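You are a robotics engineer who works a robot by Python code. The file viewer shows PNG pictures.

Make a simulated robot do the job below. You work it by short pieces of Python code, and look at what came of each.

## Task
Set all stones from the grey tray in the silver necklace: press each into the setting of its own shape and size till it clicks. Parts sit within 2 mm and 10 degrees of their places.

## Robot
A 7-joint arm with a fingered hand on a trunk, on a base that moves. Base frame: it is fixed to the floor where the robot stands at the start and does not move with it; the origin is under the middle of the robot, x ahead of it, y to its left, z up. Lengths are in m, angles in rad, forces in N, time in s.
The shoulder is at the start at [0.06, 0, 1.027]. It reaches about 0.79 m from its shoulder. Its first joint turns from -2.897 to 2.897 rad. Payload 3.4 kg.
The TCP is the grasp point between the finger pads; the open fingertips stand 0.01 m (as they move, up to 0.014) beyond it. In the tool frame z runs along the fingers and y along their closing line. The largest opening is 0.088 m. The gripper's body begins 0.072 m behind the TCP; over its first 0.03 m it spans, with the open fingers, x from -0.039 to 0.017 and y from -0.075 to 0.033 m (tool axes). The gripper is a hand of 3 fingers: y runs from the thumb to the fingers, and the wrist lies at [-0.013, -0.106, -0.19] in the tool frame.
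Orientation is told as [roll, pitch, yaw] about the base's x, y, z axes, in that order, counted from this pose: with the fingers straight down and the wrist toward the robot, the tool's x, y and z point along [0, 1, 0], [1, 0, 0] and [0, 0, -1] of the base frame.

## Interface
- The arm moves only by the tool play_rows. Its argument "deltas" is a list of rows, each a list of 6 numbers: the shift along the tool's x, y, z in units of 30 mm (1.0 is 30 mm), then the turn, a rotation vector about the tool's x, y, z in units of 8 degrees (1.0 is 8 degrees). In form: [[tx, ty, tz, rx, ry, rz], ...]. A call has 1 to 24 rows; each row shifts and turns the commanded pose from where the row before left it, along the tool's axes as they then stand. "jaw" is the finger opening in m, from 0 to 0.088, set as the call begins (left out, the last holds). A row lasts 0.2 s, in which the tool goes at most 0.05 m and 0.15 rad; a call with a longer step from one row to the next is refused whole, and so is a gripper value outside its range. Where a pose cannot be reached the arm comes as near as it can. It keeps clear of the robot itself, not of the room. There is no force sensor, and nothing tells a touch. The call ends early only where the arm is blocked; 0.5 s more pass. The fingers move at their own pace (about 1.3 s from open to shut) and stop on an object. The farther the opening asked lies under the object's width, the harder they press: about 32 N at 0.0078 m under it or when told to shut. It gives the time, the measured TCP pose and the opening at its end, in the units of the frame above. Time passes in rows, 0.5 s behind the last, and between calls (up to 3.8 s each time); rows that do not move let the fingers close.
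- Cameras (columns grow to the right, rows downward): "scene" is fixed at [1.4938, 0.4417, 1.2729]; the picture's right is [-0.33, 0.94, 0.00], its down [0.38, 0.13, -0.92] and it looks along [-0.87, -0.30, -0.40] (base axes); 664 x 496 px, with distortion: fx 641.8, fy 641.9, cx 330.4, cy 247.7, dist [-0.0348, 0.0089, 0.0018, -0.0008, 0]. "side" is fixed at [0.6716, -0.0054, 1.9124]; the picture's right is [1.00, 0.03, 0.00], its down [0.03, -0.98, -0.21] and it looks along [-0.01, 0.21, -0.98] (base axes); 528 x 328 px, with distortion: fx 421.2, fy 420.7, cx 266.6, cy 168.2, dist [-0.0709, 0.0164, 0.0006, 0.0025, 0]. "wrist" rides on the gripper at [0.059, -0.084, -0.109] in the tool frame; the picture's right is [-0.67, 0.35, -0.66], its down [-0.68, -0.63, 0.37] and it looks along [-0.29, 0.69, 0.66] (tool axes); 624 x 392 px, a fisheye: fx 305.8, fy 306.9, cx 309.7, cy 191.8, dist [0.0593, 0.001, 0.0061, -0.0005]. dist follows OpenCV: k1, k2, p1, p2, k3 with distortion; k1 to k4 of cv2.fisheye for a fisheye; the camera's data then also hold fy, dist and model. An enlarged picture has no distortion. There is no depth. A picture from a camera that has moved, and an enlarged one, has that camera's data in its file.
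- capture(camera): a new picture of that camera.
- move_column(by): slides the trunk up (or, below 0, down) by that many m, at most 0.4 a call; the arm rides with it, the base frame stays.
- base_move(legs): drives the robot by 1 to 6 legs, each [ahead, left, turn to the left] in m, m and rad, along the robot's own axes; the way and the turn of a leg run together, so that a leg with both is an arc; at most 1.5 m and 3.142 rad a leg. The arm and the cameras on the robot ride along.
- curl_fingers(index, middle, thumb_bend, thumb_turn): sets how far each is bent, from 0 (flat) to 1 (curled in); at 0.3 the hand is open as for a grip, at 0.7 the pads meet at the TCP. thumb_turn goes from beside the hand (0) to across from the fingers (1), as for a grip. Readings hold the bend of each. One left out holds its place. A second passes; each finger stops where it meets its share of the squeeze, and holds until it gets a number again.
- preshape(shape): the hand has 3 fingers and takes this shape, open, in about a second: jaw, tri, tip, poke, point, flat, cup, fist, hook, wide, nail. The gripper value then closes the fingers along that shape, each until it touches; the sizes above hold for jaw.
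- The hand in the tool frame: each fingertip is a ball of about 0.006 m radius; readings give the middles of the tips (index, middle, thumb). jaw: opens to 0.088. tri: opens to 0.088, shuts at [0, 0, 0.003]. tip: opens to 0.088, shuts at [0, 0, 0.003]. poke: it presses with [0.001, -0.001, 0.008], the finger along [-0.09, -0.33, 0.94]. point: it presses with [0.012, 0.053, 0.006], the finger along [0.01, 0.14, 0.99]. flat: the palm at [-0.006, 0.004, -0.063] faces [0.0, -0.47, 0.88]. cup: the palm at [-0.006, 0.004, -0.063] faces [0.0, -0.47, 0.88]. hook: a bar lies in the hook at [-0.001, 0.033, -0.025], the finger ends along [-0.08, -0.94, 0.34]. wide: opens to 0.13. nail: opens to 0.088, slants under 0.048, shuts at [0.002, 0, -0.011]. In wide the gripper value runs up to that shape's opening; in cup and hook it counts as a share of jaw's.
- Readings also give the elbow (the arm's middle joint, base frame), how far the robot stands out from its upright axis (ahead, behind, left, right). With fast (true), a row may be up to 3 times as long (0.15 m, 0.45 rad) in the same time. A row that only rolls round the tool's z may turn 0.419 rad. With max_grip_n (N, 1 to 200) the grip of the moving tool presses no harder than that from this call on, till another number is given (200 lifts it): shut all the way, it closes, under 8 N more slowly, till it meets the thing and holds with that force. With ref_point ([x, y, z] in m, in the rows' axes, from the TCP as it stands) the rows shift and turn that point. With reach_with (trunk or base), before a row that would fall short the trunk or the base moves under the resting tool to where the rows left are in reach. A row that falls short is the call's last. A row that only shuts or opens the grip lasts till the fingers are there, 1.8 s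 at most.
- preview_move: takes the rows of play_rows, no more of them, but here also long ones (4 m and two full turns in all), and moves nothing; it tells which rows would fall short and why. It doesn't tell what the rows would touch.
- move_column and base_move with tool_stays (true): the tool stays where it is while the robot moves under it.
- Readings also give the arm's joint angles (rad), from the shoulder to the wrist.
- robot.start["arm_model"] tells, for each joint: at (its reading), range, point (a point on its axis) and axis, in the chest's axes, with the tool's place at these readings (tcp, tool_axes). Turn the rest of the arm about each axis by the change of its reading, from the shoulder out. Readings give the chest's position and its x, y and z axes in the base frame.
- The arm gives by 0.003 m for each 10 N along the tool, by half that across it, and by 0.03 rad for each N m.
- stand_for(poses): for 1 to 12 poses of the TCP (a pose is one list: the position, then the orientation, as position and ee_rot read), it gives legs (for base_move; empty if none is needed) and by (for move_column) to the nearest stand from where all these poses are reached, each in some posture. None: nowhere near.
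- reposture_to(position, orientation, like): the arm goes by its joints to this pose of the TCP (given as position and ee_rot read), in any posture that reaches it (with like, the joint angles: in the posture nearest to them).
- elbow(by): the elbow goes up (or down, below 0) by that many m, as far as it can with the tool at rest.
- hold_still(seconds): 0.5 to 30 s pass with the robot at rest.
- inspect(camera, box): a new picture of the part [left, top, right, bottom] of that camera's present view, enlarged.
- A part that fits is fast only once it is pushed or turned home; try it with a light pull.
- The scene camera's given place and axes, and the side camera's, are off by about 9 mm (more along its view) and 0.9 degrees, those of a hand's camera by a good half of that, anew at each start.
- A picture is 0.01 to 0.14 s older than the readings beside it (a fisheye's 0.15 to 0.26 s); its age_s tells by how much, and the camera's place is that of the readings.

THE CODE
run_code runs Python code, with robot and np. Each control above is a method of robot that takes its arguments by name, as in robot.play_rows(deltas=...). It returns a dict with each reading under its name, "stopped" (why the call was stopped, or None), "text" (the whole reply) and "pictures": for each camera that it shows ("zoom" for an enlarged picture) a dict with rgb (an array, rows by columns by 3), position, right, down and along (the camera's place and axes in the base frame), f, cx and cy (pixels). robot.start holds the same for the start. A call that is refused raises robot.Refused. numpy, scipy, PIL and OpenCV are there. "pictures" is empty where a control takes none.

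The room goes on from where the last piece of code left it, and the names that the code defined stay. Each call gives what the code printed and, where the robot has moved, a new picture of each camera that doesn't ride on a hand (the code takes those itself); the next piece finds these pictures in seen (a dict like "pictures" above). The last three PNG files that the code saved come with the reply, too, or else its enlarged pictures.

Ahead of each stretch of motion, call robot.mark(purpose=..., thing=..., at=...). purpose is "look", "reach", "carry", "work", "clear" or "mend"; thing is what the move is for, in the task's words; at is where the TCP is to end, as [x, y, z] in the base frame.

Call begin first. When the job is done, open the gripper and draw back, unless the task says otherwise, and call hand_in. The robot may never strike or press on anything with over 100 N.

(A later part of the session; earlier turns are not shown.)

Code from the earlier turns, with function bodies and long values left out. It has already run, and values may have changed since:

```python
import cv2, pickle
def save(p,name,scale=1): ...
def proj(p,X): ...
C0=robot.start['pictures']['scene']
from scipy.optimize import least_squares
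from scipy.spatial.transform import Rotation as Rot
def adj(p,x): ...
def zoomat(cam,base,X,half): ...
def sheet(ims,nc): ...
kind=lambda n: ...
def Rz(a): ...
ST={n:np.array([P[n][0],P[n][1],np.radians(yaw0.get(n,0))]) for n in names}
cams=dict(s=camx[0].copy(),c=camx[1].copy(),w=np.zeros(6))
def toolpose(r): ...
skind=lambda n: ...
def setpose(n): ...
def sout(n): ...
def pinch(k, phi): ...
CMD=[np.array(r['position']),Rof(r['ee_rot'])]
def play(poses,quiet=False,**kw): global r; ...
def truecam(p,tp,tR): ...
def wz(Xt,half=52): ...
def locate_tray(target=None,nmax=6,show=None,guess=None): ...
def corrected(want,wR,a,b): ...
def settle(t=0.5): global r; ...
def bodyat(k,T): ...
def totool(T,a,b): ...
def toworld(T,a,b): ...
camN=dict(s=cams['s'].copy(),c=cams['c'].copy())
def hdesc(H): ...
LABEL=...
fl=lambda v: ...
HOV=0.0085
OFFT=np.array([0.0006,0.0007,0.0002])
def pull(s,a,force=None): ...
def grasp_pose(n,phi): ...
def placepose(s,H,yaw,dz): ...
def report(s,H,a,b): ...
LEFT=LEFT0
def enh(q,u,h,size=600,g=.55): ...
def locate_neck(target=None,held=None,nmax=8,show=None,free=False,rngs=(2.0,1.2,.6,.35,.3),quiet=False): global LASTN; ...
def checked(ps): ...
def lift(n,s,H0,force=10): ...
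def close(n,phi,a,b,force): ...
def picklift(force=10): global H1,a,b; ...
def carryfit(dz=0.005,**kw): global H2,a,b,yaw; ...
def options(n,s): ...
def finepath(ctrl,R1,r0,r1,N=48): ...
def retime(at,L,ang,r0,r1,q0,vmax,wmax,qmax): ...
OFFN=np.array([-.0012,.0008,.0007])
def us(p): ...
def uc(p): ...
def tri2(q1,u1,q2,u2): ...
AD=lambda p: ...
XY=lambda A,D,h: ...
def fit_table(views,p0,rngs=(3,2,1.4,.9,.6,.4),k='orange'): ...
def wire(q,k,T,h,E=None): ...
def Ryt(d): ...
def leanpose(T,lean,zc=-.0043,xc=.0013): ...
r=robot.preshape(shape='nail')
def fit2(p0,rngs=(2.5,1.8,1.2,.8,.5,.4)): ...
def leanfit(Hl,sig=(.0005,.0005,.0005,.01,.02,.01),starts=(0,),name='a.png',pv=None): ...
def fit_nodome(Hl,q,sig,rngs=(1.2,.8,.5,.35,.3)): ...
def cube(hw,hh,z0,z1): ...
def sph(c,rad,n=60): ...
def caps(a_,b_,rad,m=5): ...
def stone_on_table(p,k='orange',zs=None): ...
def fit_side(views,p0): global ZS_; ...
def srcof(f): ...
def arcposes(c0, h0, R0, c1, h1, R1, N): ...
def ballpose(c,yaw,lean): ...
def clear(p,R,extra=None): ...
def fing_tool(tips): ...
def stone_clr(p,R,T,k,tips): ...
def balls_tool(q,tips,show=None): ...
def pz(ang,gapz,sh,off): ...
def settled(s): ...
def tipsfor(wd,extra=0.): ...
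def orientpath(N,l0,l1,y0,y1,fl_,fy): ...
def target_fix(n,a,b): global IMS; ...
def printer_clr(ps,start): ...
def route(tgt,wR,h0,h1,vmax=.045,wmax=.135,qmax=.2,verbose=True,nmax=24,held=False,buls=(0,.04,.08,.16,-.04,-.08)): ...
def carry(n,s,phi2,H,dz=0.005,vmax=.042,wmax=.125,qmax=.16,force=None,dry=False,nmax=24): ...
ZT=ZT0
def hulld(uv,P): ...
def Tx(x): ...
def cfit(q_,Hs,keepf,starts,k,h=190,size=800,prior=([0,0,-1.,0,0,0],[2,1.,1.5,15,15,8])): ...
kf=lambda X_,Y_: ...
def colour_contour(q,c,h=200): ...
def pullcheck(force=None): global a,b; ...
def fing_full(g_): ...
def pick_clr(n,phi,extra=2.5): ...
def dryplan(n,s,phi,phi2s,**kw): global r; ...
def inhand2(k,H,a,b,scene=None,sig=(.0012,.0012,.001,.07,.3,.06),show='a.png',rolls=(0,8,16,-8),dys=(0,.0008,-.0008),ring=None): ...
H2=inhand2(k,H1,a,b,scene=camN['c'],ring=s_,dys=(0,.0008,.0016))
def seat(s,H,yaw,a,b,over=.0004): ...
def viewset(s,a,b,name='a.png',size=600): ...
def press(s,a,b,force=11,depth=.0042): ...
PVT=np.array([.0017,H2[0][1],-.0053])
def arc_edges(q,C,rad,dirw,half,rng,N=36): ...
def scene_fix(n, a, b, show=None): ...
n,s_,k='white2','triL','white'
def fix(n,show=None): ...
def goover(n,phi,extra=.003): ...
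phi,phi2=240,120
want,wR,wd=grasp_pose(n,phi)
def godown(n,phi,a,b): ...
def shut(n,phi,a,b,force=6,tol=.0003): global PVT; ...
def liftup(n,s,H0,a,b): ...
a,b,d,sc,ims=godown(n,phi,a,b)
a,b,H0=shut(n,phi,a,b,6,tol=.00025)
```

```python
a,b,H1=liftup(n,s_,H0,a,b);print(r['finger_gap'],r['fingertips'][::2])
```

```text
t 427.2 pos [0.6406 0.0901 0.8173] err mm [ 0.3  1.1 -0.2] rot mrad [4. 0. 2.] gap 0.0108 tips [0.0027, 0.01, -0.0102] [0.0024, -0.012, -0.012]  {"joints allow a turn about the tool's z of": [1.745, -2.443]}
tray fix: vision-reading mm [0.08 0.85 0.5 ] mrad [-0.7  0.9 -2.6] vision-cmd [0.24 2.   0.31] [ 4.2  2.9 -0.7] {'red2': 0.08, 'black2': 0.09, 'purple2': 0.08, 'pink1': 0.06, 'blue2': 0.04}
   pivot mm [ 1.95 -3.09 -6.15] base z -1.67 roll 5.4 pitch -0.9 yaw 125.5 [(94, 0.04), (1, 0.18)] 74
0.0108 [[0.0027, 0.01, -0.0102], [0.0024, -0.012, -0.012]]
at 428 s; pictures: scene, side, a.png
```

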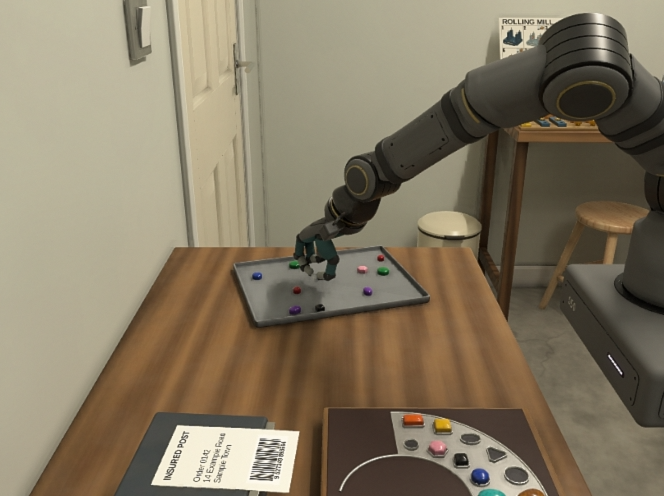

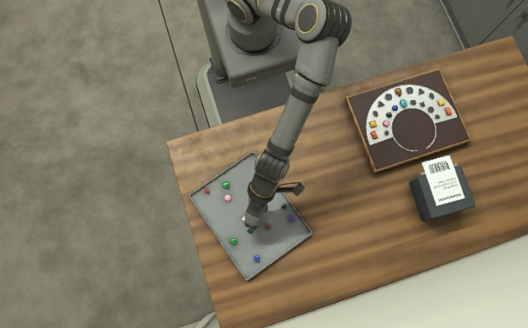

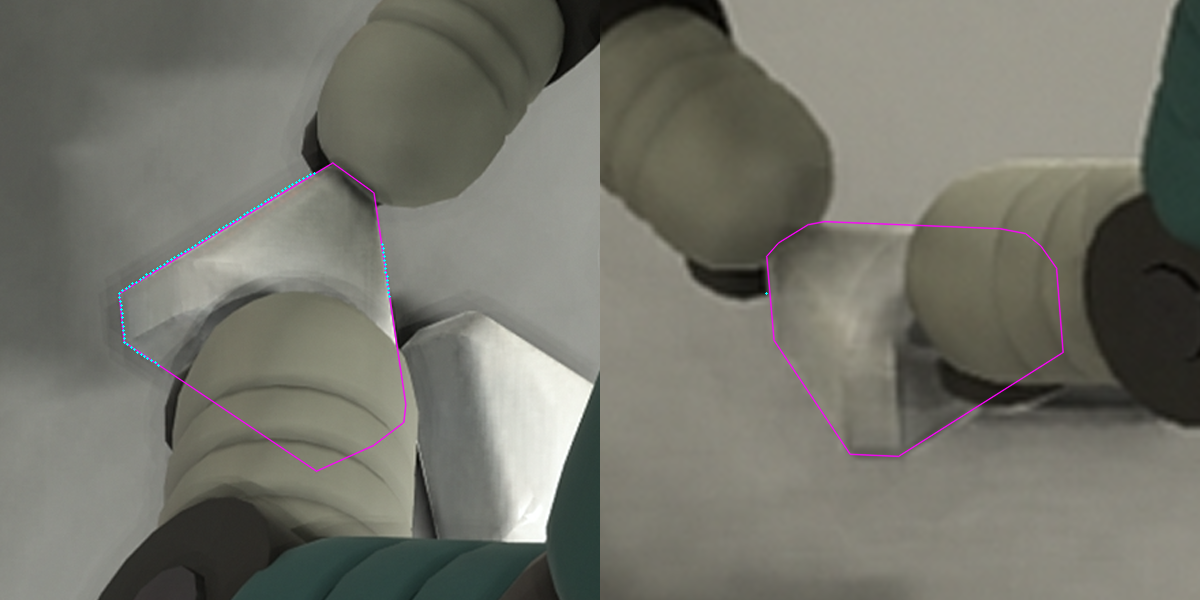

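```python
yaw=np.degrees(setpose(s_)[1])+phi2;want,wR=placepose(s_,H1,yaw,.005)
for bul in(-.08,0,.08,.16,.24):
    try: route(want-OFFN,wR,.025,.03,vmax=.032,wmax=.1,qmax=.12,held=True,buls=(bul,))
    except Exception as e: print(bul,'none')
```

```text
route 20 rows bulge -0.08 turn 0.02 0.7 top 0.862 max joint step 0.12 margin 0.4 end [-1.89  1.39 -1.42  1.69  0.75  1.31  1.51] printer 163 bias [ 0.19 -0.03  0.07] zmax 0.08 xrange 0.0 0.19
route 20 rows bulge 0 turn 0.25 0.97 top 0.862 max joint step 0.11 margin 0.46 end [-1.89  1.38 -1.42  1.69  0.74  1.31  1.52] printer 154 bias [ 0.18 -0.02  0.06] zmax 0.07 xrange 0.0 0.18
route 19 rows bulge 0.08 turn 0.25 0.97 top 0.862 max joint step 0.12 margin 0.58 end [-1.89  1.37 -1.41  1.69  0.73  1.31  1.52] printer 138 bias [ 0.17 -0.02  0.08] zmax 0.08 xrange 0.0 0.17
route 19 rows bulge 0.16 turn 0.02 0.96 top 0.862 max joint step 0.12 margin 0.7 end [-1.89  1.36 -1.4   1.69  0.72  1.3   1.53] printer 121 bias [ 0.14 -0.02  0.09] zmax 0.09 xrange -0.0 0.14
0.24 none
at 428 s; pictures: none, as the robot has not moved
```

```python
def carryfit(dz=0.005,**kw):
    global a,b,yaw,H2
    a,b,yaw=carry(n,s_,phi2,H1,dz=dz,**kw)
    H2=inhand2(k,H1,a,b,scene=camN['c'],ring=s_,sig=(.0008,.0008,.0008,.06,.25,.06));tp=r['fingertips'];print('fingers say y',round((tp[0][1]+tp[2][1])*500+.65,2),tp[::2])
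    return report(s_,H2,a,b)
carryfit(vmax=.032,wmax=.1,qmax=.12)
```

```text
route 19 rows bulge 0.16 turn 0.02 0.96 top 0.862 max joint step 0.12 margin 0.7 end [-1.89  1.36 -1.4   1.69  0.72  1.3   1.53] printer 121 bias [ 0.14 -0.02  0.09] zmax 0.09 xrange -0.0 0.14
t 432.9 pos [0.9612 0.41   0.8324] err mm [-2.   1.3  0.4] rot mrad [6. 4. 2.] gap 0.0004 tips [0.0025, 0.0046, -0.0102] [0.0017, -0.007, -0.0125]  {"joints allow a turn about the tool's z of": [1.745, -0.175]}
neck fix: vision-reading mm [ 0.72 -0.57  0.82] mrad [-2.   0.8  0.3] vision-cmd [-1.33  0.25  0.75] [3.6 5.  1.8] sd [0.08 0.03 0.1 ] {'triL': (40, 0.08), 'ovalL': (98, 0.07), 'greenL': (154, 0.02), 'hexL': (42, 0.06), 'sqL': (32, 0.03)}
gap 0.0001 joints [-1.881, 1.358, -1.396, 1.695, 0.719, 1.297, 1.522]
   pivot mm [ 2.2  -3.79 -6.48] base z -2.00 roll -3.9 pitch -1.1 yaw 124.8 [(37, 0.02), (14, 0.08)] 38
   pivot mm [ 2.28 -2.67 -6.44] base z -1.95 roll 4.7 pitch -0.9 yaw 124.9 [(42, 0.03), (8, 0.04)] 37
   pivot mm [ 2.11 -2.25 -6.15] base z -1.66 roll 4.9 pitch -0.9 yaw 125.2 [(41, 0.02), (7, 0.07)] 36
fingers say y -0.75 [[0.0029, 0.0036, -0.0097], [0.0021, -0.0064, -0.0115]]
stone vs triL (tool x,y; height) mm [ 0.68 -0.22  5.31] yaw -0.5
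at 433 s; pictures: scene, side, a.png
```

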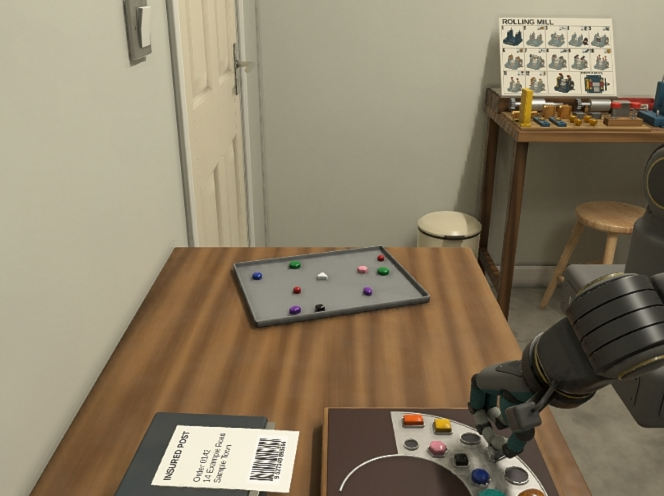

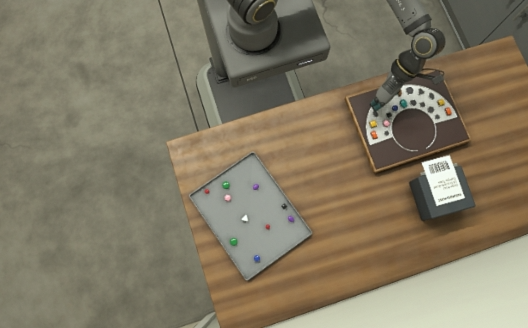

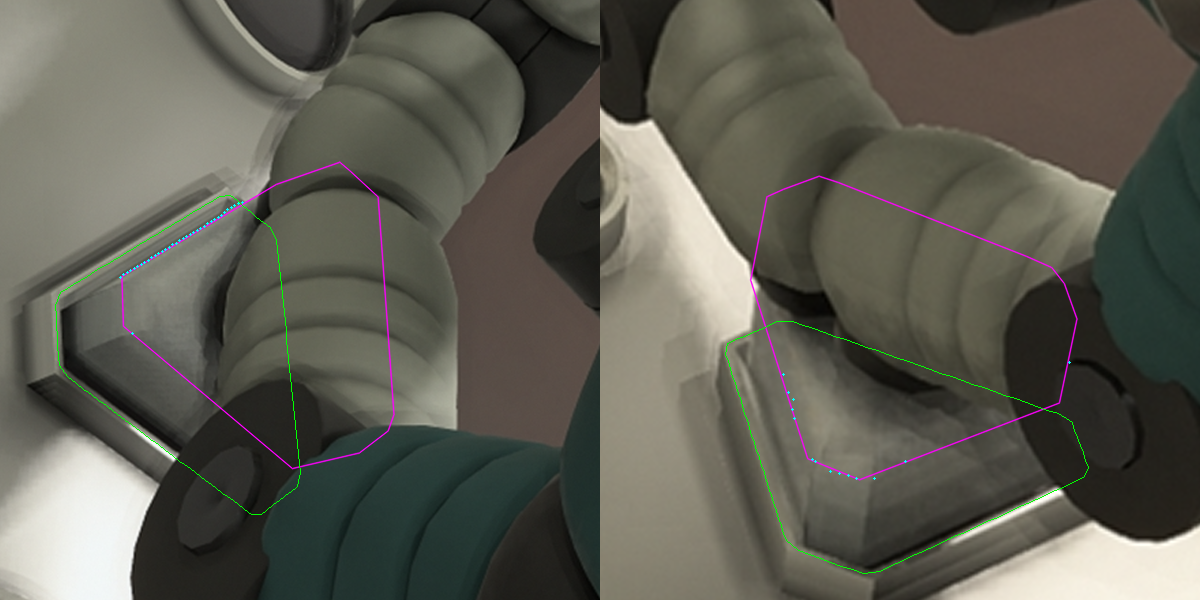

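```python
X,a0=setpose(s_);qw_=truecam(wz((X+[0,0,.002]-a)@b),a,b);qc_=adj(zoomat('scene',adj(C0,camN['c']),X,(55,41)),camN['c'])
ims=[]
for q,h in((qw_,170),(qc_,70)):
    u=proj(q,X+[0,0,.002])[0];im=enh(q,u,h,800,.8);im2=im.copy()
    for dz,col in((-.00215,(0,255,0)),(-.001,(255,0,255))):
        Vv=bodyat(k,(X+[0,0,dz],Rz(a0)));N_=len(Vv)//4
        for j in(1,3): cv2.polylines(im2,[((proj(q,Vv[j*N_:(j+1)*N_])-u+h)*400/h).astype(np.int32)],True,col,1)
    ims+=[im,im2]
save(sheet(ims,2),'a.png')
```

```text
at 433 s; pictures: a.png
```

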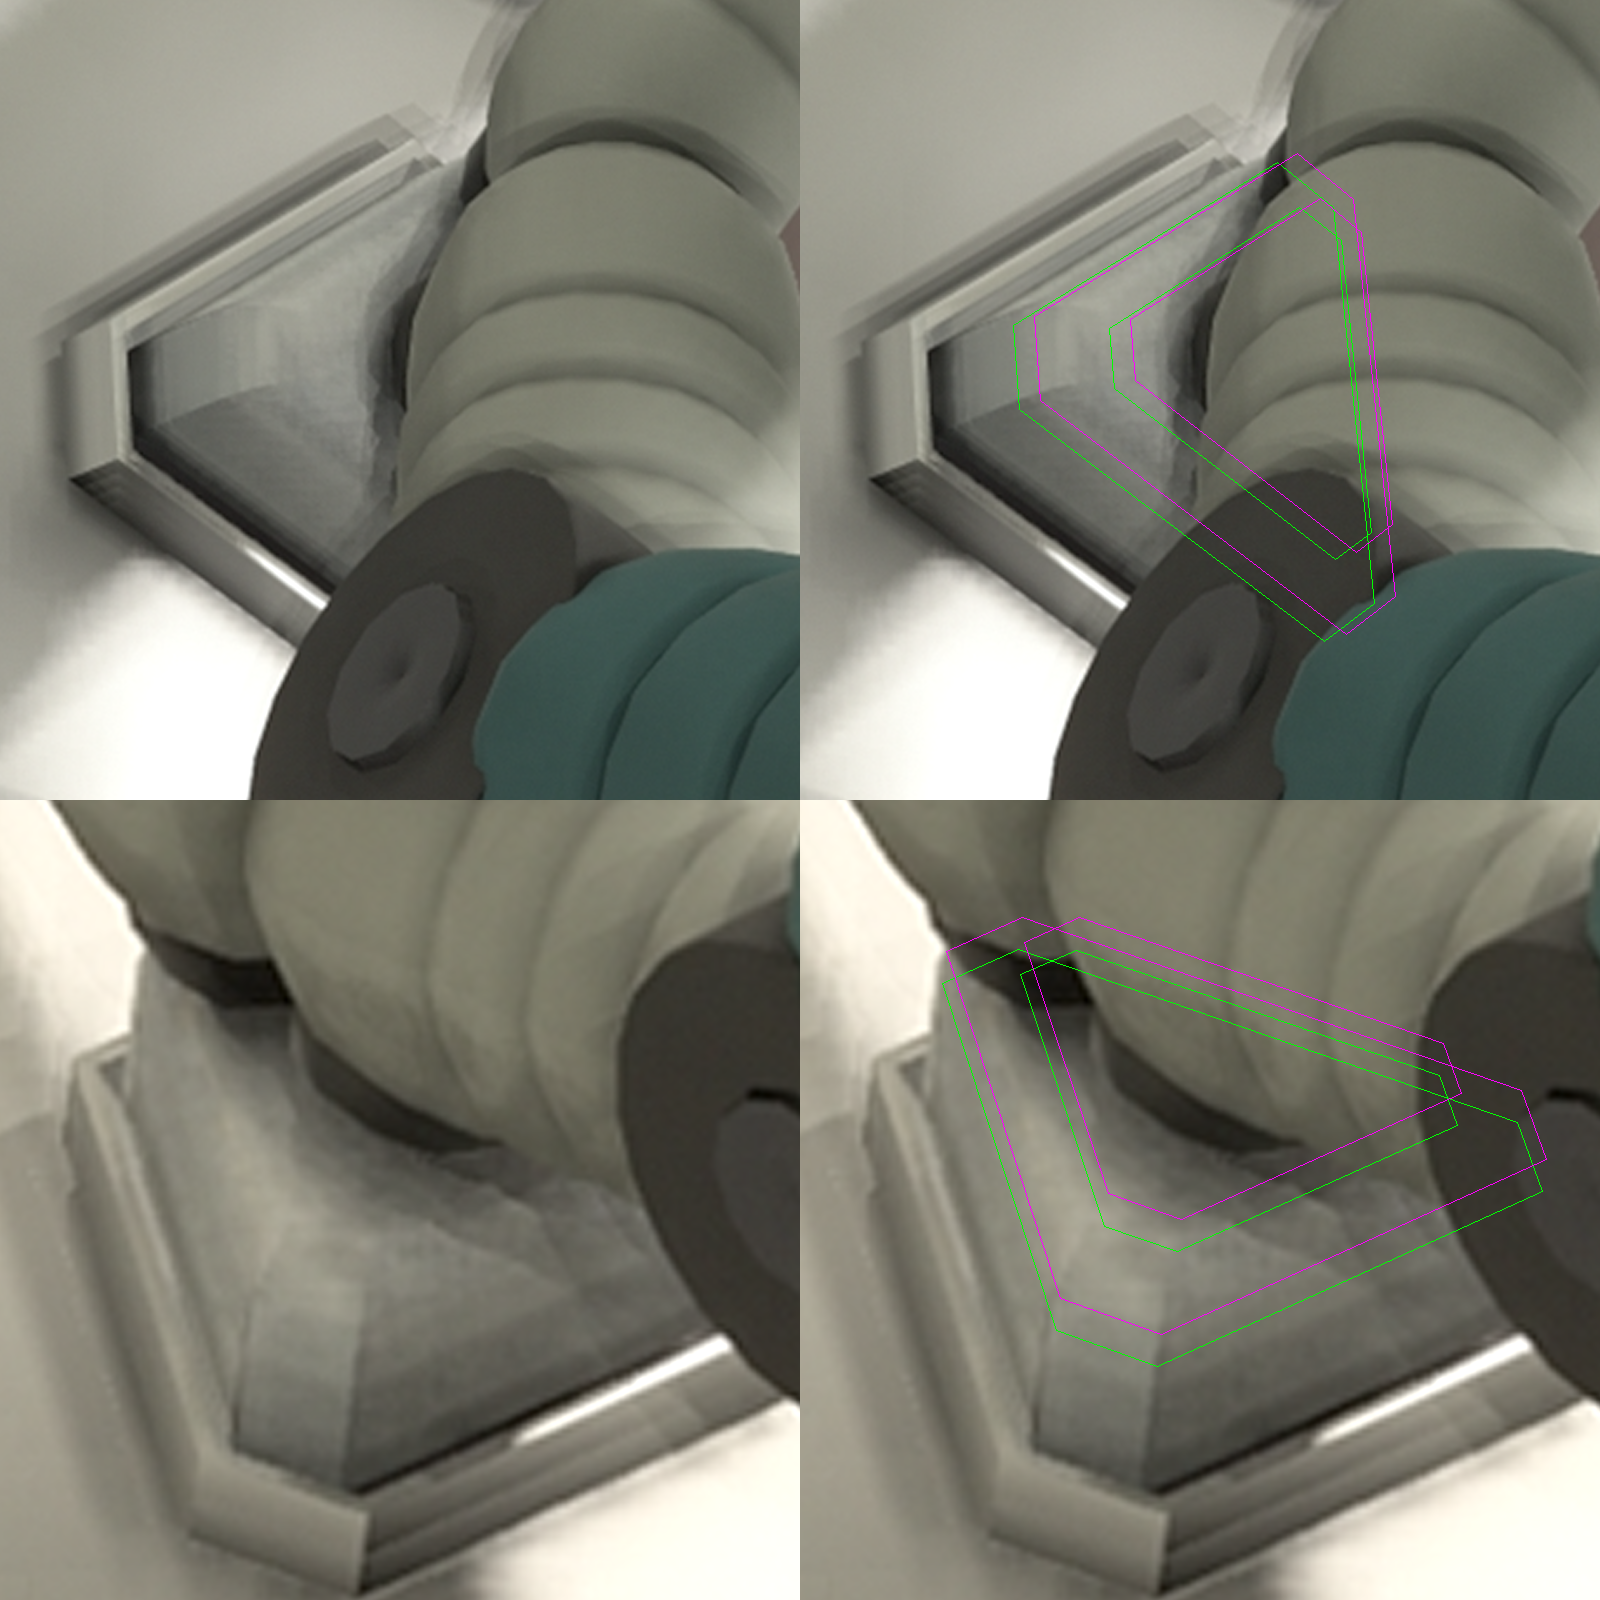

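```python
def toppress(s,a,b,depth=0.0045,hc=(.0019,-.0009)):
    X,a0=setpose(s);p0=CMD[0]+(X-b@[hc[0],hc[1],0]-a)*[1,1,0];dz=a[2]-X[2]-0.0012
    robot.mark(purpose='work',thing='press the '+LABEL[skind(s)]+' till it clicks',at=fl(p0-[0,0,dz]))
    play([(p0-[0,0,z],CMD[1]) for z in(dz*.15,dz*.7,dz+depth*.35,dz+depth*.75,dz+depth)]);settle()
print(np.round(b.T@(X-a)*1000,2))
toppress(s_,a,b,.0042,hc=(.0019,-.0016))
a,b=locate_neck(held=(k,totool(settled(s_),*toolpose(r))));print('TCP over rim',round((a-X)[2]*1000,2),r['fingertips'][::2])
def wires(s,a,b,name='a.png',hs=(170,70),size=700):
    X,a0=setpose(s);vw=[truecam(wz((X+[0,0,.002]-a)@b),a,b)];ims=[]
    if proj(adj(C0,camN['c']),X)[0][1]<488: vw.append(adj(zoomat('scene',adj(C0,camN['c']),X,(55,41)),camN['c']))
    for q,h in zip(vw,hs):
        u=proj(q,X+[0,0,.002])[0];im=enh(q,u,h,size,.8);im2=im.copy()
        for dz,col in((-.00215,(0,255,0)),(-.001,(255,0,255))):
            Vv=bodyat(skind(s),(X+[0,0,dz],Rz(a0)));N_=len(Vv)//4
            for j in(1,3): cv2.polylines(im2,[((proj(q,Vv[j*N_:(j+1)*N_])-u+h)*size/2/h).astype(np.int32)],True,col,1)
        ims+=[im,im2]
    save(sheet(ims,2),name)
wires(s_,a,b)
```

```text
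[ 1.6  -3.54  3.37]
t 434.6 pos [0.9635 0.4105 0.8283] err mm [-0.9  0.2  2.7] rot mrad [4. 4. 4.] gap 0.0001 tips [0.0041, 0.0017, -0.0104] [0.0021, -0.0064, -0.0115]  {"joints allow a turn about the tool's z of": [1.745, -0.175]}
neck fix: vision-reading mm [-0.53 -0.38  1.61] mrad [-1.   0.4  0.2] vision-cmd [-1.42 -0.06  4.13] [0.4 4.6 3.7] sd [0.09 0.03 0.11] {'triL': (32, 0.05), 'ovalL': (88, 0.06), 'greenL': (125, 0.02), 'blueL': (12, 0.03), 'hexL': (42, 0.06), 'sqL': (32, 0.03)}
TCP over rim 0.37 [[0.0041, 0.0017, -0.0104], [0.0021, -0.0064, -0.0115]]
at 435 s; pictures: scene, side, a.png
```

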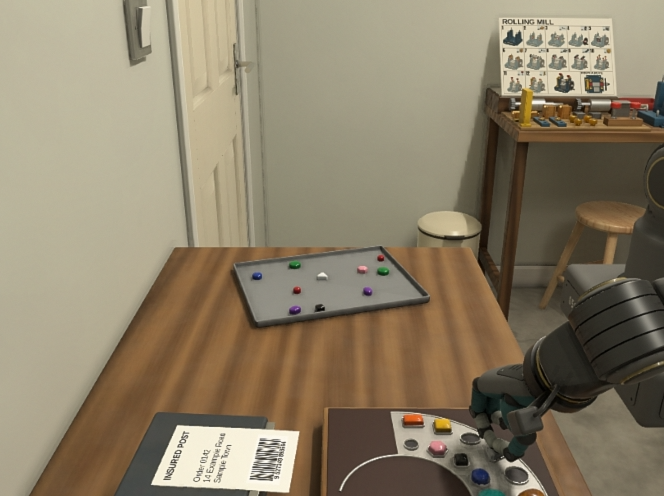

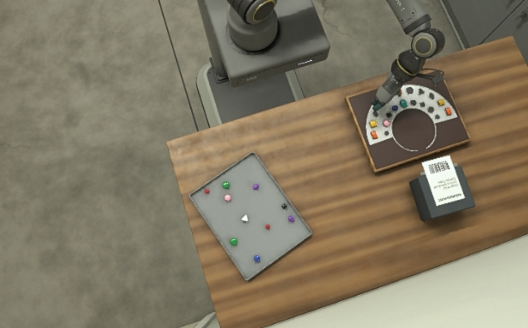

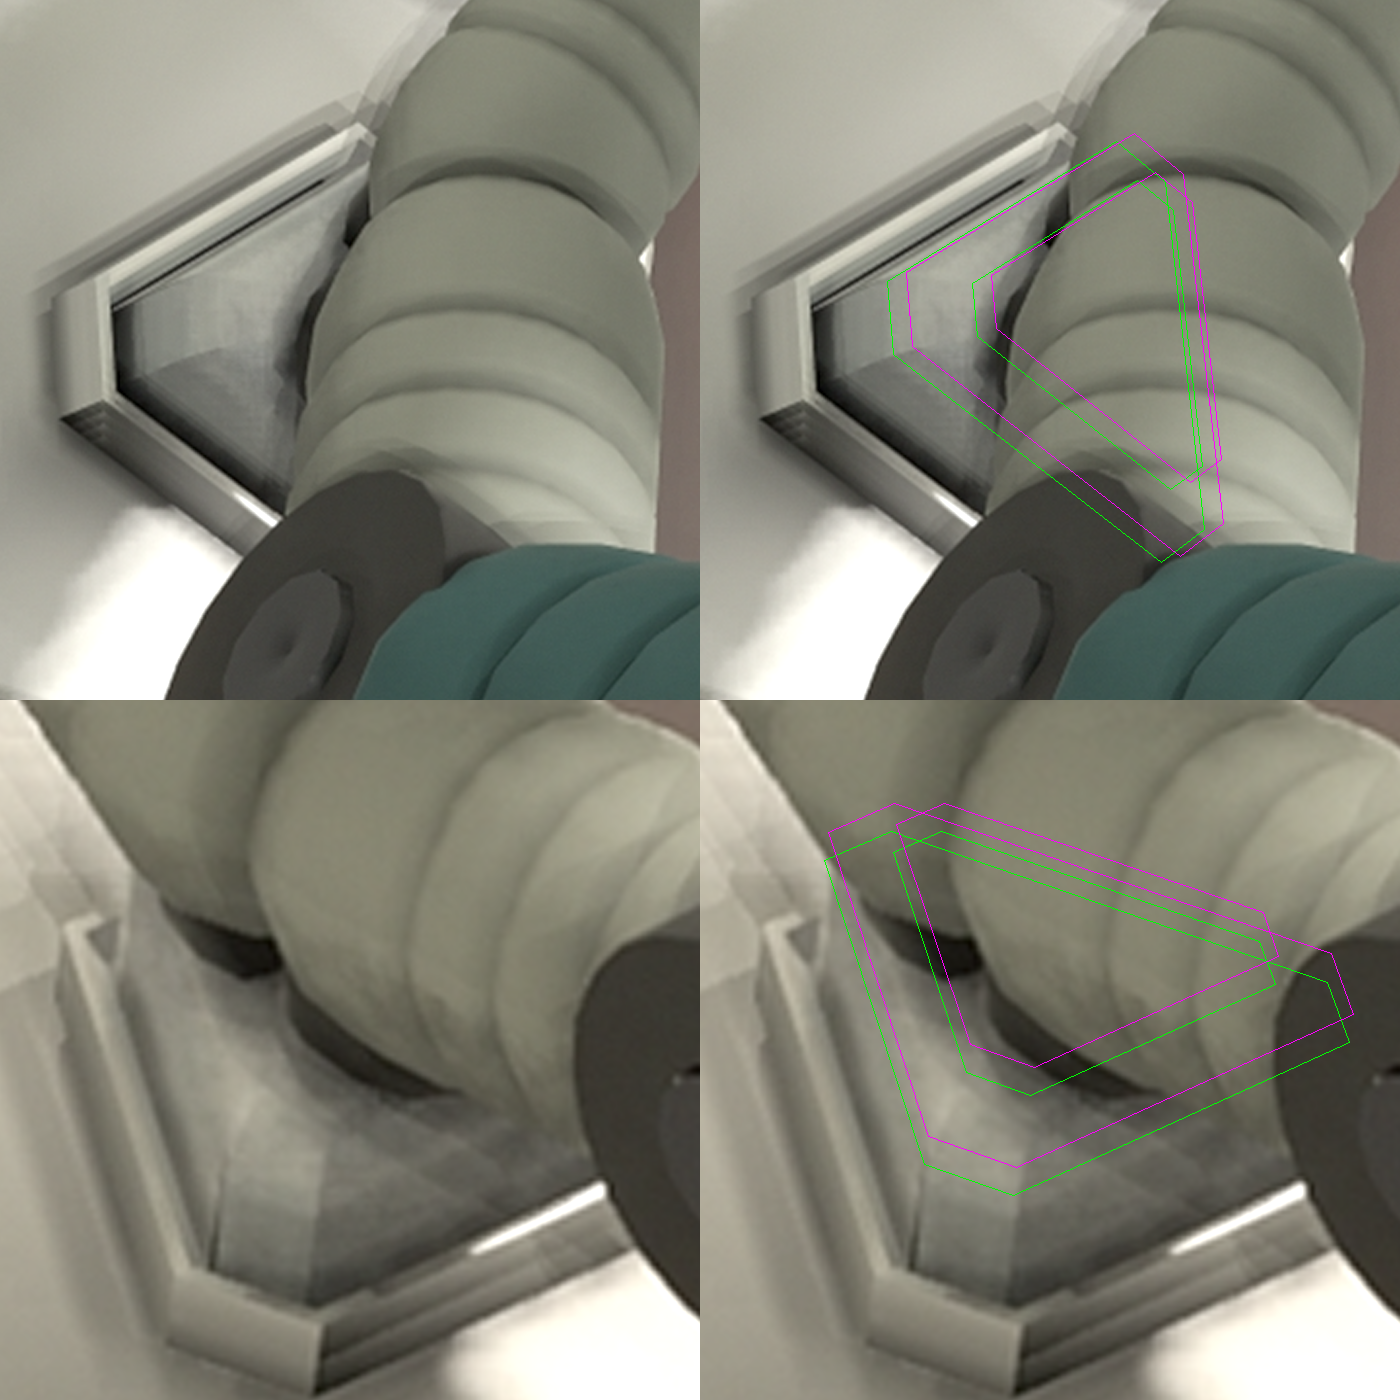

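```python
def regrip_pull(s,a,b,phi2,gx=.0016,force=6,extra=.003):
    k=skind(s);X,a0=setpose(s);c,wd=pinch(k,phi2);pre=max(0,(a-CMD[0])[2]-.0005)
    C=X+Rz(a0)@np.r_[c,0];d=(C-b@[gx,-.0006,0]-a)*[1,1,0];p0=CMD[0]+[0,0,pre];zt=X[2]-.0029-a[2]-.0004
    robot.mark(purpose='work',thing='light pull on the '+LABEL[k],at=fl(a+d+[0,0,zt]))
    play([(p0-[0,0,pre*.3],CMD[1]),(p0+[0,0,.0015],CMD[1])])
    play([(p0+d*.5+[0,0,.0018],CMD[1]),(p0+d+[0,0,.0018],CMD[1]),(p0+d+[0,0,.0012],CMD[1]),(p0+d+[0,0,zt*.5],CMD[1]),(p0+d+[0,0,zt],CMD[1])],jaw=float(wd+extra))
    play([(CMD[0],CMD[1])],jaw=0.0,max_grip_n=force);g0=r['finger_gap'];settle()
    a,b=locate_neck(held=(k,totool(settled(s),*toolpose(r))));print('gap',g0,'TCP over rim',round((a-X)[2]*1000,2),hdesc(totool(settled(s),a,b)))
    ims=viewset(s,a,b,None);a,b=pull(s,a);save(sheet(ims+viewset(s,a,b,None),2),'b.png');return a,b
a,b=regrip_pull(s_,a,b,phi2);wires(s_,a,b)
```

```text
t 435.8 pos [0.964  0.4116 0.8301] err mm [-0.4  1.3 -0.6] rot mrad [1. 4. 4.] gap 0.0001 tips [0.0041, 0.0017, -0.0104] [0.0021, -0.0064, -0.0115]  {"joints allow a turn about the tool's z of": [1.745, 0.0]}
t 437.8 pos [0.9638 0.4107 0.8257] err mm [-0.5  0.9  0.2] rot mrad [3. 6. 4.] gap 0.0174 tips [0.0021, 0.0148, -0.0097] [0.0018, -0.0144, -0.0105]  {"joints allow a turn about the tool's z of": [1.745, -0.175]}
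t 439.0 pos [0.9644 0.4097 0.8262] err mm [ 0.1 -0.1  0.7] rot mrad [1. 4. 4.] gap 0.0097 tips [0.0017, 0.011, -0.0095] [0.002, -0.0134, -0.0107]  {"joints allow a turn about the tool's z of": [1.745, -0.175]}
neck fix: vision-reading mm [-1.47  0.04  0.22] mrad [-1.   0.9 -1.1] vision-cmd [-1.4  -0.04  0.98] [0.4 5.2 2.4] sd [0.1  0.04 0.11] {'triL': (33, 0.1), 'ovalL': (87, 0.06), 'greenL': (83, 0.03), 'blueL': (20, 0.04), 'hexL': (43, 0.06), 'sqL': (33, 0.03)}
gap 0.0097 TCP over rim -2.82 pivot mm [ 1.42 -2.23 -5.18] base z -0.68 roll -0.2 pitch 0.2 yaw -114.7
t 440.9 pos [0.9644 0.4101 0.834 ] err mm [0.1 0.3 2.4] rot mrad [1. 4. 4.] gap 0.0057 tips [0.003, 0.0061, -0.0119] [0.0022, -0.0082, -0.0131]  {"joints allow a turn about the tool's z of": [1.745, -0.175]}
neck fix: vision-reading mm [-1.57 -0.13 -0.84] mrad [-2.1  0.1 -1. ] vision-cmd [-1.5   0.1   1.92] [-0.7  4.3  2.5] sd [0.09 0.03 0.11] {'triL': (31, 0.08), 'ovalL': (103, 0.06), 'greenL': (162, 0.04), 'blueL': (3, 0.04), 'hexL': (44, 0.06), 'sqL': (34, 0.03)}
TCP over rim 4.22 gap 0.0039 [[0.0035, 0.0056, -0.0121], [-0.0069, -0.002, -0.0475], [0.0016, -0.007, -0.0138]]
at 441 s; pictures: scene, side, b.png, a.png
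```

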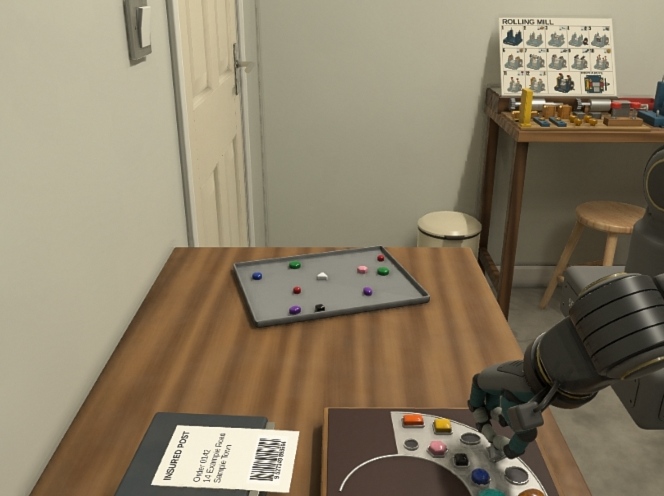

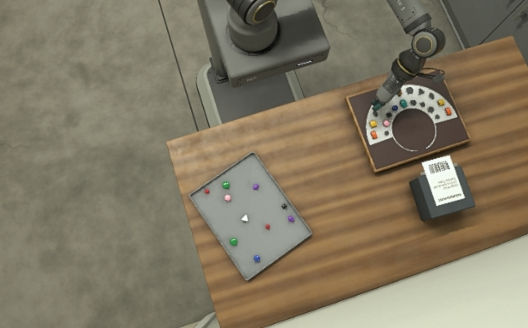

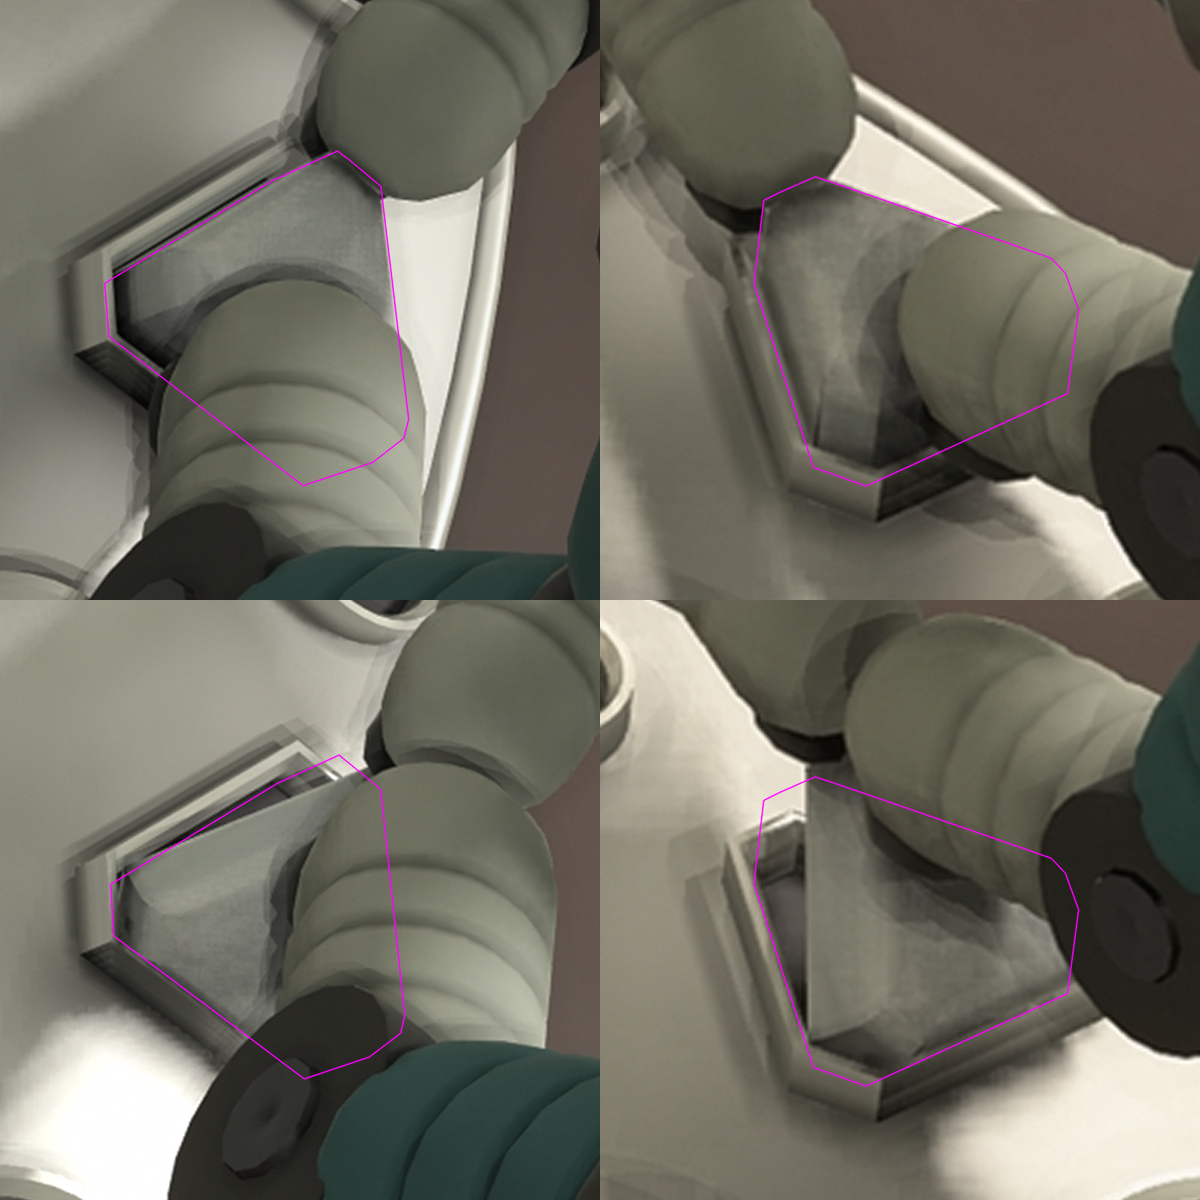

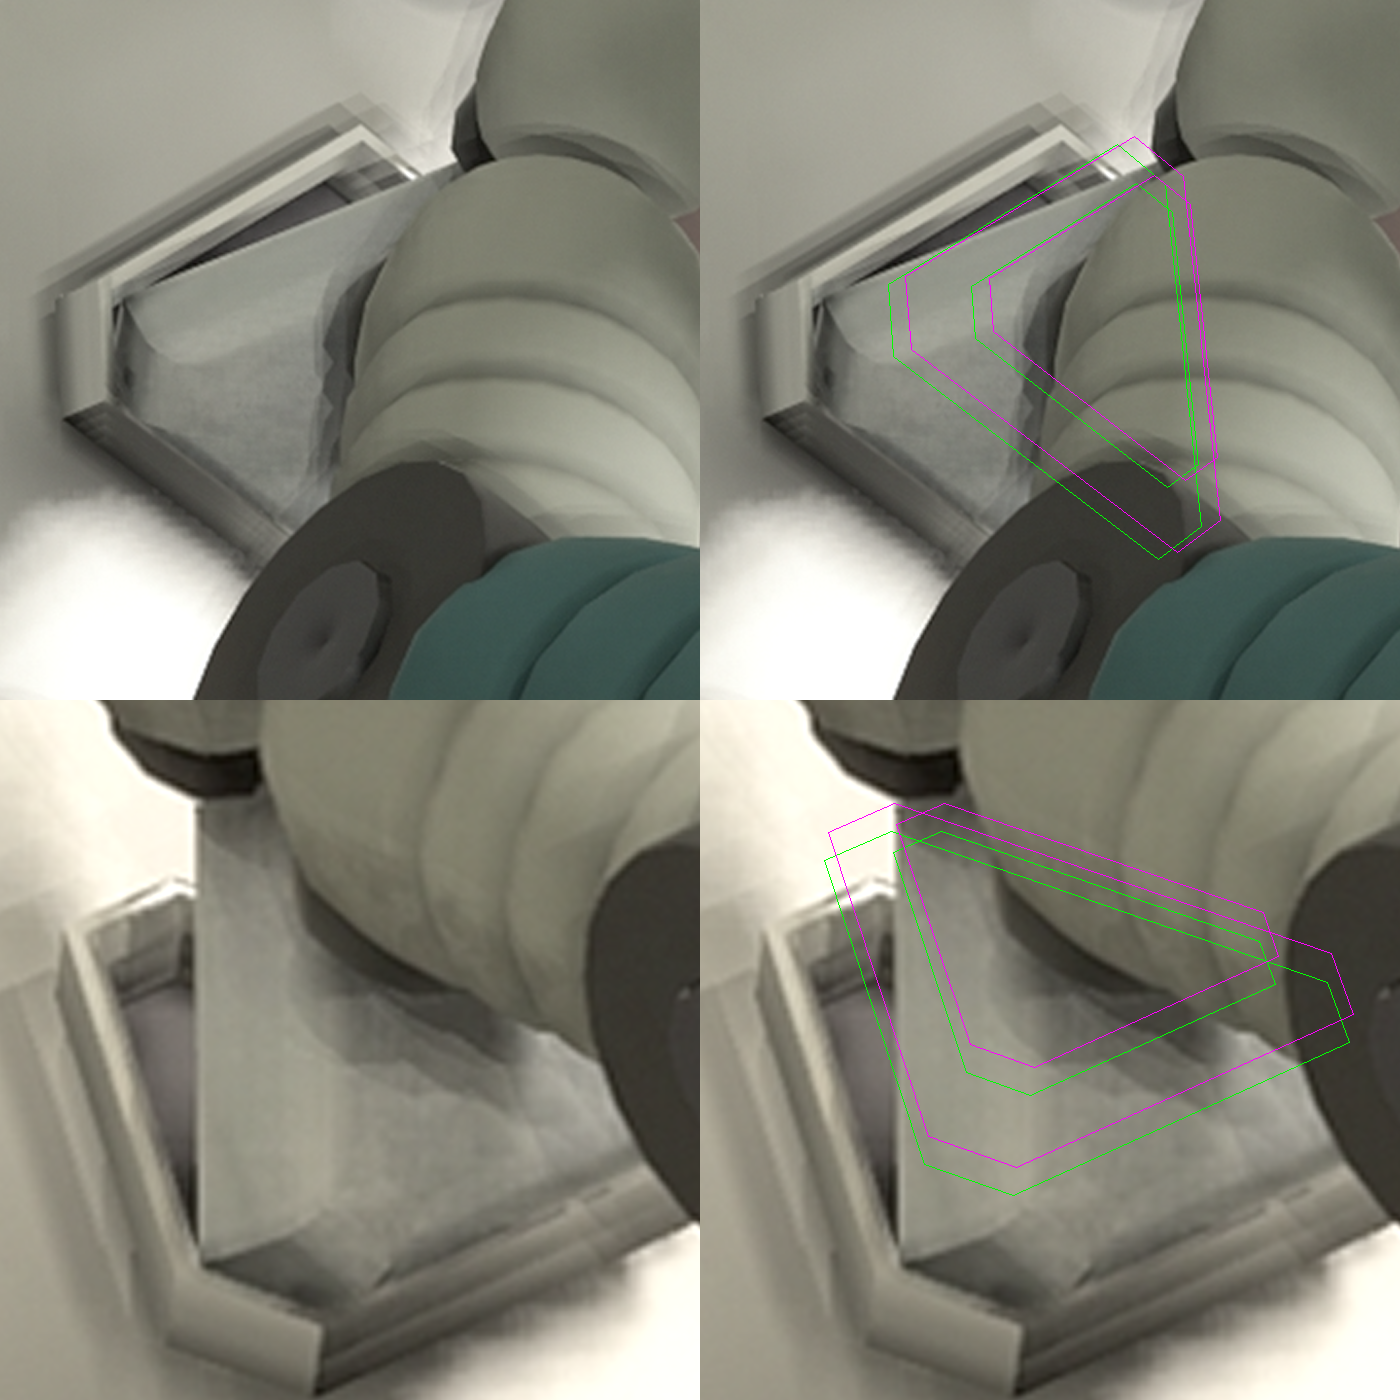

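```python
X,a0=setpose(s_);qw_=truecam(wz((X+[0,0,.002]-a)@b),a,b);qc_=adj(zoomat('scene',adj(C0,camN['c']),X,(55,41)),camN['c'])
def px(q,h,p,size=700): return proj(q,X+[0,0,.002])[0]+(np.array(p,float)-size/2)*2*h/size
Hs=totool(settled(s_),a,b);V0=bodyat(k,Hs);print(np.round(V0[:6]*1000,1))
def Tx(x,Hs=Hs): return Hs[0]+x[:3]/1000,Rot.from_rotvec(np.radians(x[3:])).as_matrix()@Hs[1]
o6=V0[:6];fr=[i for i in range(6) if o6[i,0]>Hs[0][0]+.005];i1=max(fr,key=lambda i:o6[i,1]);i3=max([i for i in range(6) if o6[i,1]>Hs[0][1]+.007],key=lambda i:o6[i,0]);print(i1,i3)
def linres(q,A,B,p):
    uv=proj(q,np.array([A,B]));d=uv[1]-uv[0];d/=np.linalg.norm(d);return np.cross(d,p-uv[0])
def f(x):
    V=bodyat(k,toworld(Tx(x),a,b))
    return np.r_[(proj(qw_,V[i1])[0]-px(qw_,170,(122,292)))/4,(proj(qc_,V[i1])[0]-px(qc_,70,(203,565)))/1.5,(proj(qw_,V[6+i1])[0]-px(qw_,170,(165,362)))/6,(proj(qc_,V[6+i1])[0]-px(qc_,70,(335,510)))/2.5,linres(qw_,V[i1],V[i3],px(qw_,170,(460,160)))/2,linres(qc_,V[i1],V[i3],px(qc_,70,(198,105)))/1]
so=least_squares(f,[0,0,-4,-40,0,0.]);x=so.x;print(x.round(1),so.fun.round(1));H3=Tx(x);T3=toworld(H3,a,b)
V=(bodyat(k,T3)-X)@b*[1000,1000,-1000];print(np.round(V[:12],1));print('COM',np.round((T3[0]+T3[1]@[0,0,.0036]-X)@b*[1000,1000,-1000],1))
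print('setting',np.round((np.c_[sout(s_),np.zeros(6)+X[2]]-X)@b*1000,1)[:,:2].tolist(),'TCP',np.round((a-X)@b*[1000,1000,-1000],1),r['fingertips'])
save(np.hstack([wire(qw_,k,T3,190),wire(qc_,k,T3,80)]),'a.png')
```

```text
[[-6.2 -7.4  6.4]
 [-7.4 -4.8  6.4]
 [ 1.   7.1  6.4]
 [ 3.9  6.8  6.4]
 [10.  -6.4  6.3]
 [ 8.3 -8.8  6.3]]
4 3
[  1.5  -1.3  -4.1 -41.6  16.6  -0.8] [-0.8  0.7  0.1 -1.2 -0.1  0.5 -0.6  0.4 -0.4  0.5]
[[ -5.5  -4.3  -3.5]
 [ -6.9  -2.2  -2. ]
 [  0.1   5.8   7.9]
 [  2.9   5.3   8.5]
 [  9.9  -5.4   1.4]
 [  8.5  -6.9  -0.6]
 [ -7.1  -8.    0.6]
 [ -8.5  -5.9   2. ]
 [ -1.4   2.1  12. ]
 [  1.4   1.6  12.5]
 [  8.3  -9.1   5.5]
 [  6.9 -10.7   3.5]]
COM [ 0.5 -3.6  4.5]
setting [[-7.8, -5.2], [-9.0, -2.6], [-0.6, 9.3], [2.3, 9.1], [8.4, -4.2], [6.7, -6.5]] TCP [-1.6  2.2  4.2] [[0.0035, 0.0056, -0.0121], [-0.0069, -0.002, -0.0475], [0.0016, -0.007, -0.0138]]
at 441 s; pictures: a.png
```

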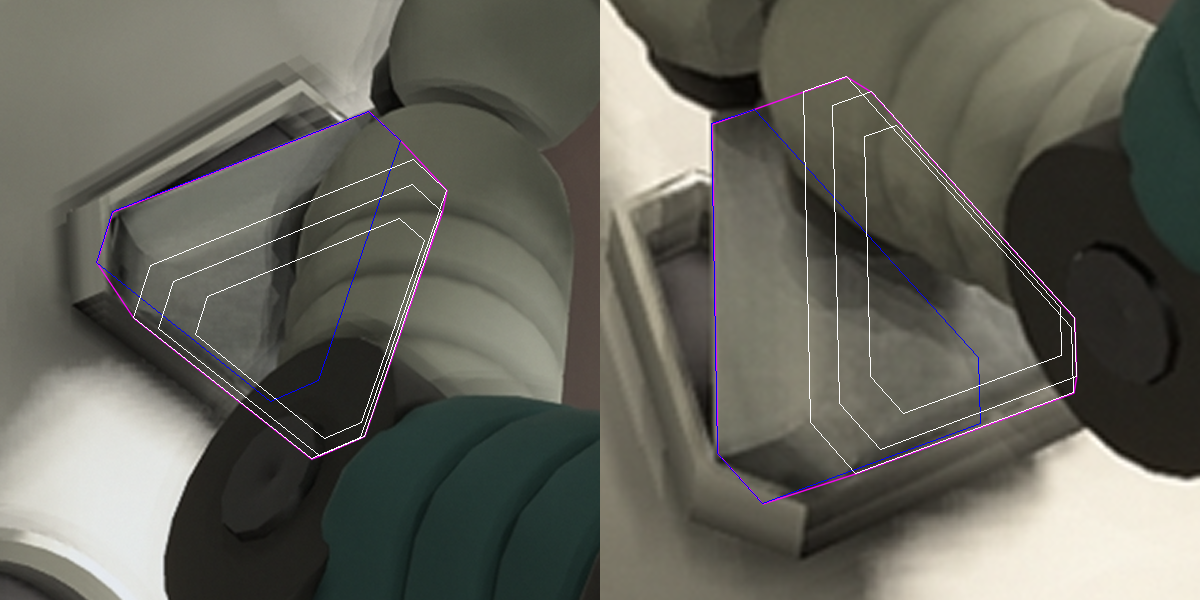

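```python
robot.mark(purpose='mend',thing='let the white stone tip back into its setting',at=fl(a))
play([(CMD[0]+[0,0,.0008],CMD[1]),(CMD[0]+[0,0,.0012],CMD[1]),(CMD[0]+[0,0,.0012],CMD[1])],jaw=.018);settle()
a,b=locate_neck(held=(k,totool(settled(s_),*toolpose(r))));print('TCP over rim',round((a-X)[2]*1000,2),r['fingertips'][::2]);wires(s_,a,b,hs=(200,85))
```

```text
t 442.8 pos [0.9638 0.4105 0.8329] err mm [-0.5  0.7  0.1] rot mrad [1. 4. 4.] gap 0.0183 tips [0.0021, 0.0155, -0.0098] [0.0021, -0.0146, -0.012]  {"joints allow a turn about the tool's z of": [1.745, -0.175]}
neck fix: vision-reading mm [-0.62  0.23  0.35] mrad [-1.1  0.8 -0. ] vision-cmd [-1.24  0.95  0.41] [0.4 5.  3.5] sd [0.09 0.03 0.12] {'triL': (35, 0.05), 'ovalL': (104, 0.06), 'greenL': (96, 0.03), 'blueL': (7, 0.05), 'hexL': (42, 0.06), 'sqL': (36, 0.03)}
TCP over rim 3.91 [[0.0021, 0.0155, -0.0098], [0.0021, -0.0146, -0.012]]
at 443 s; pictures: scene, side, a.png
```

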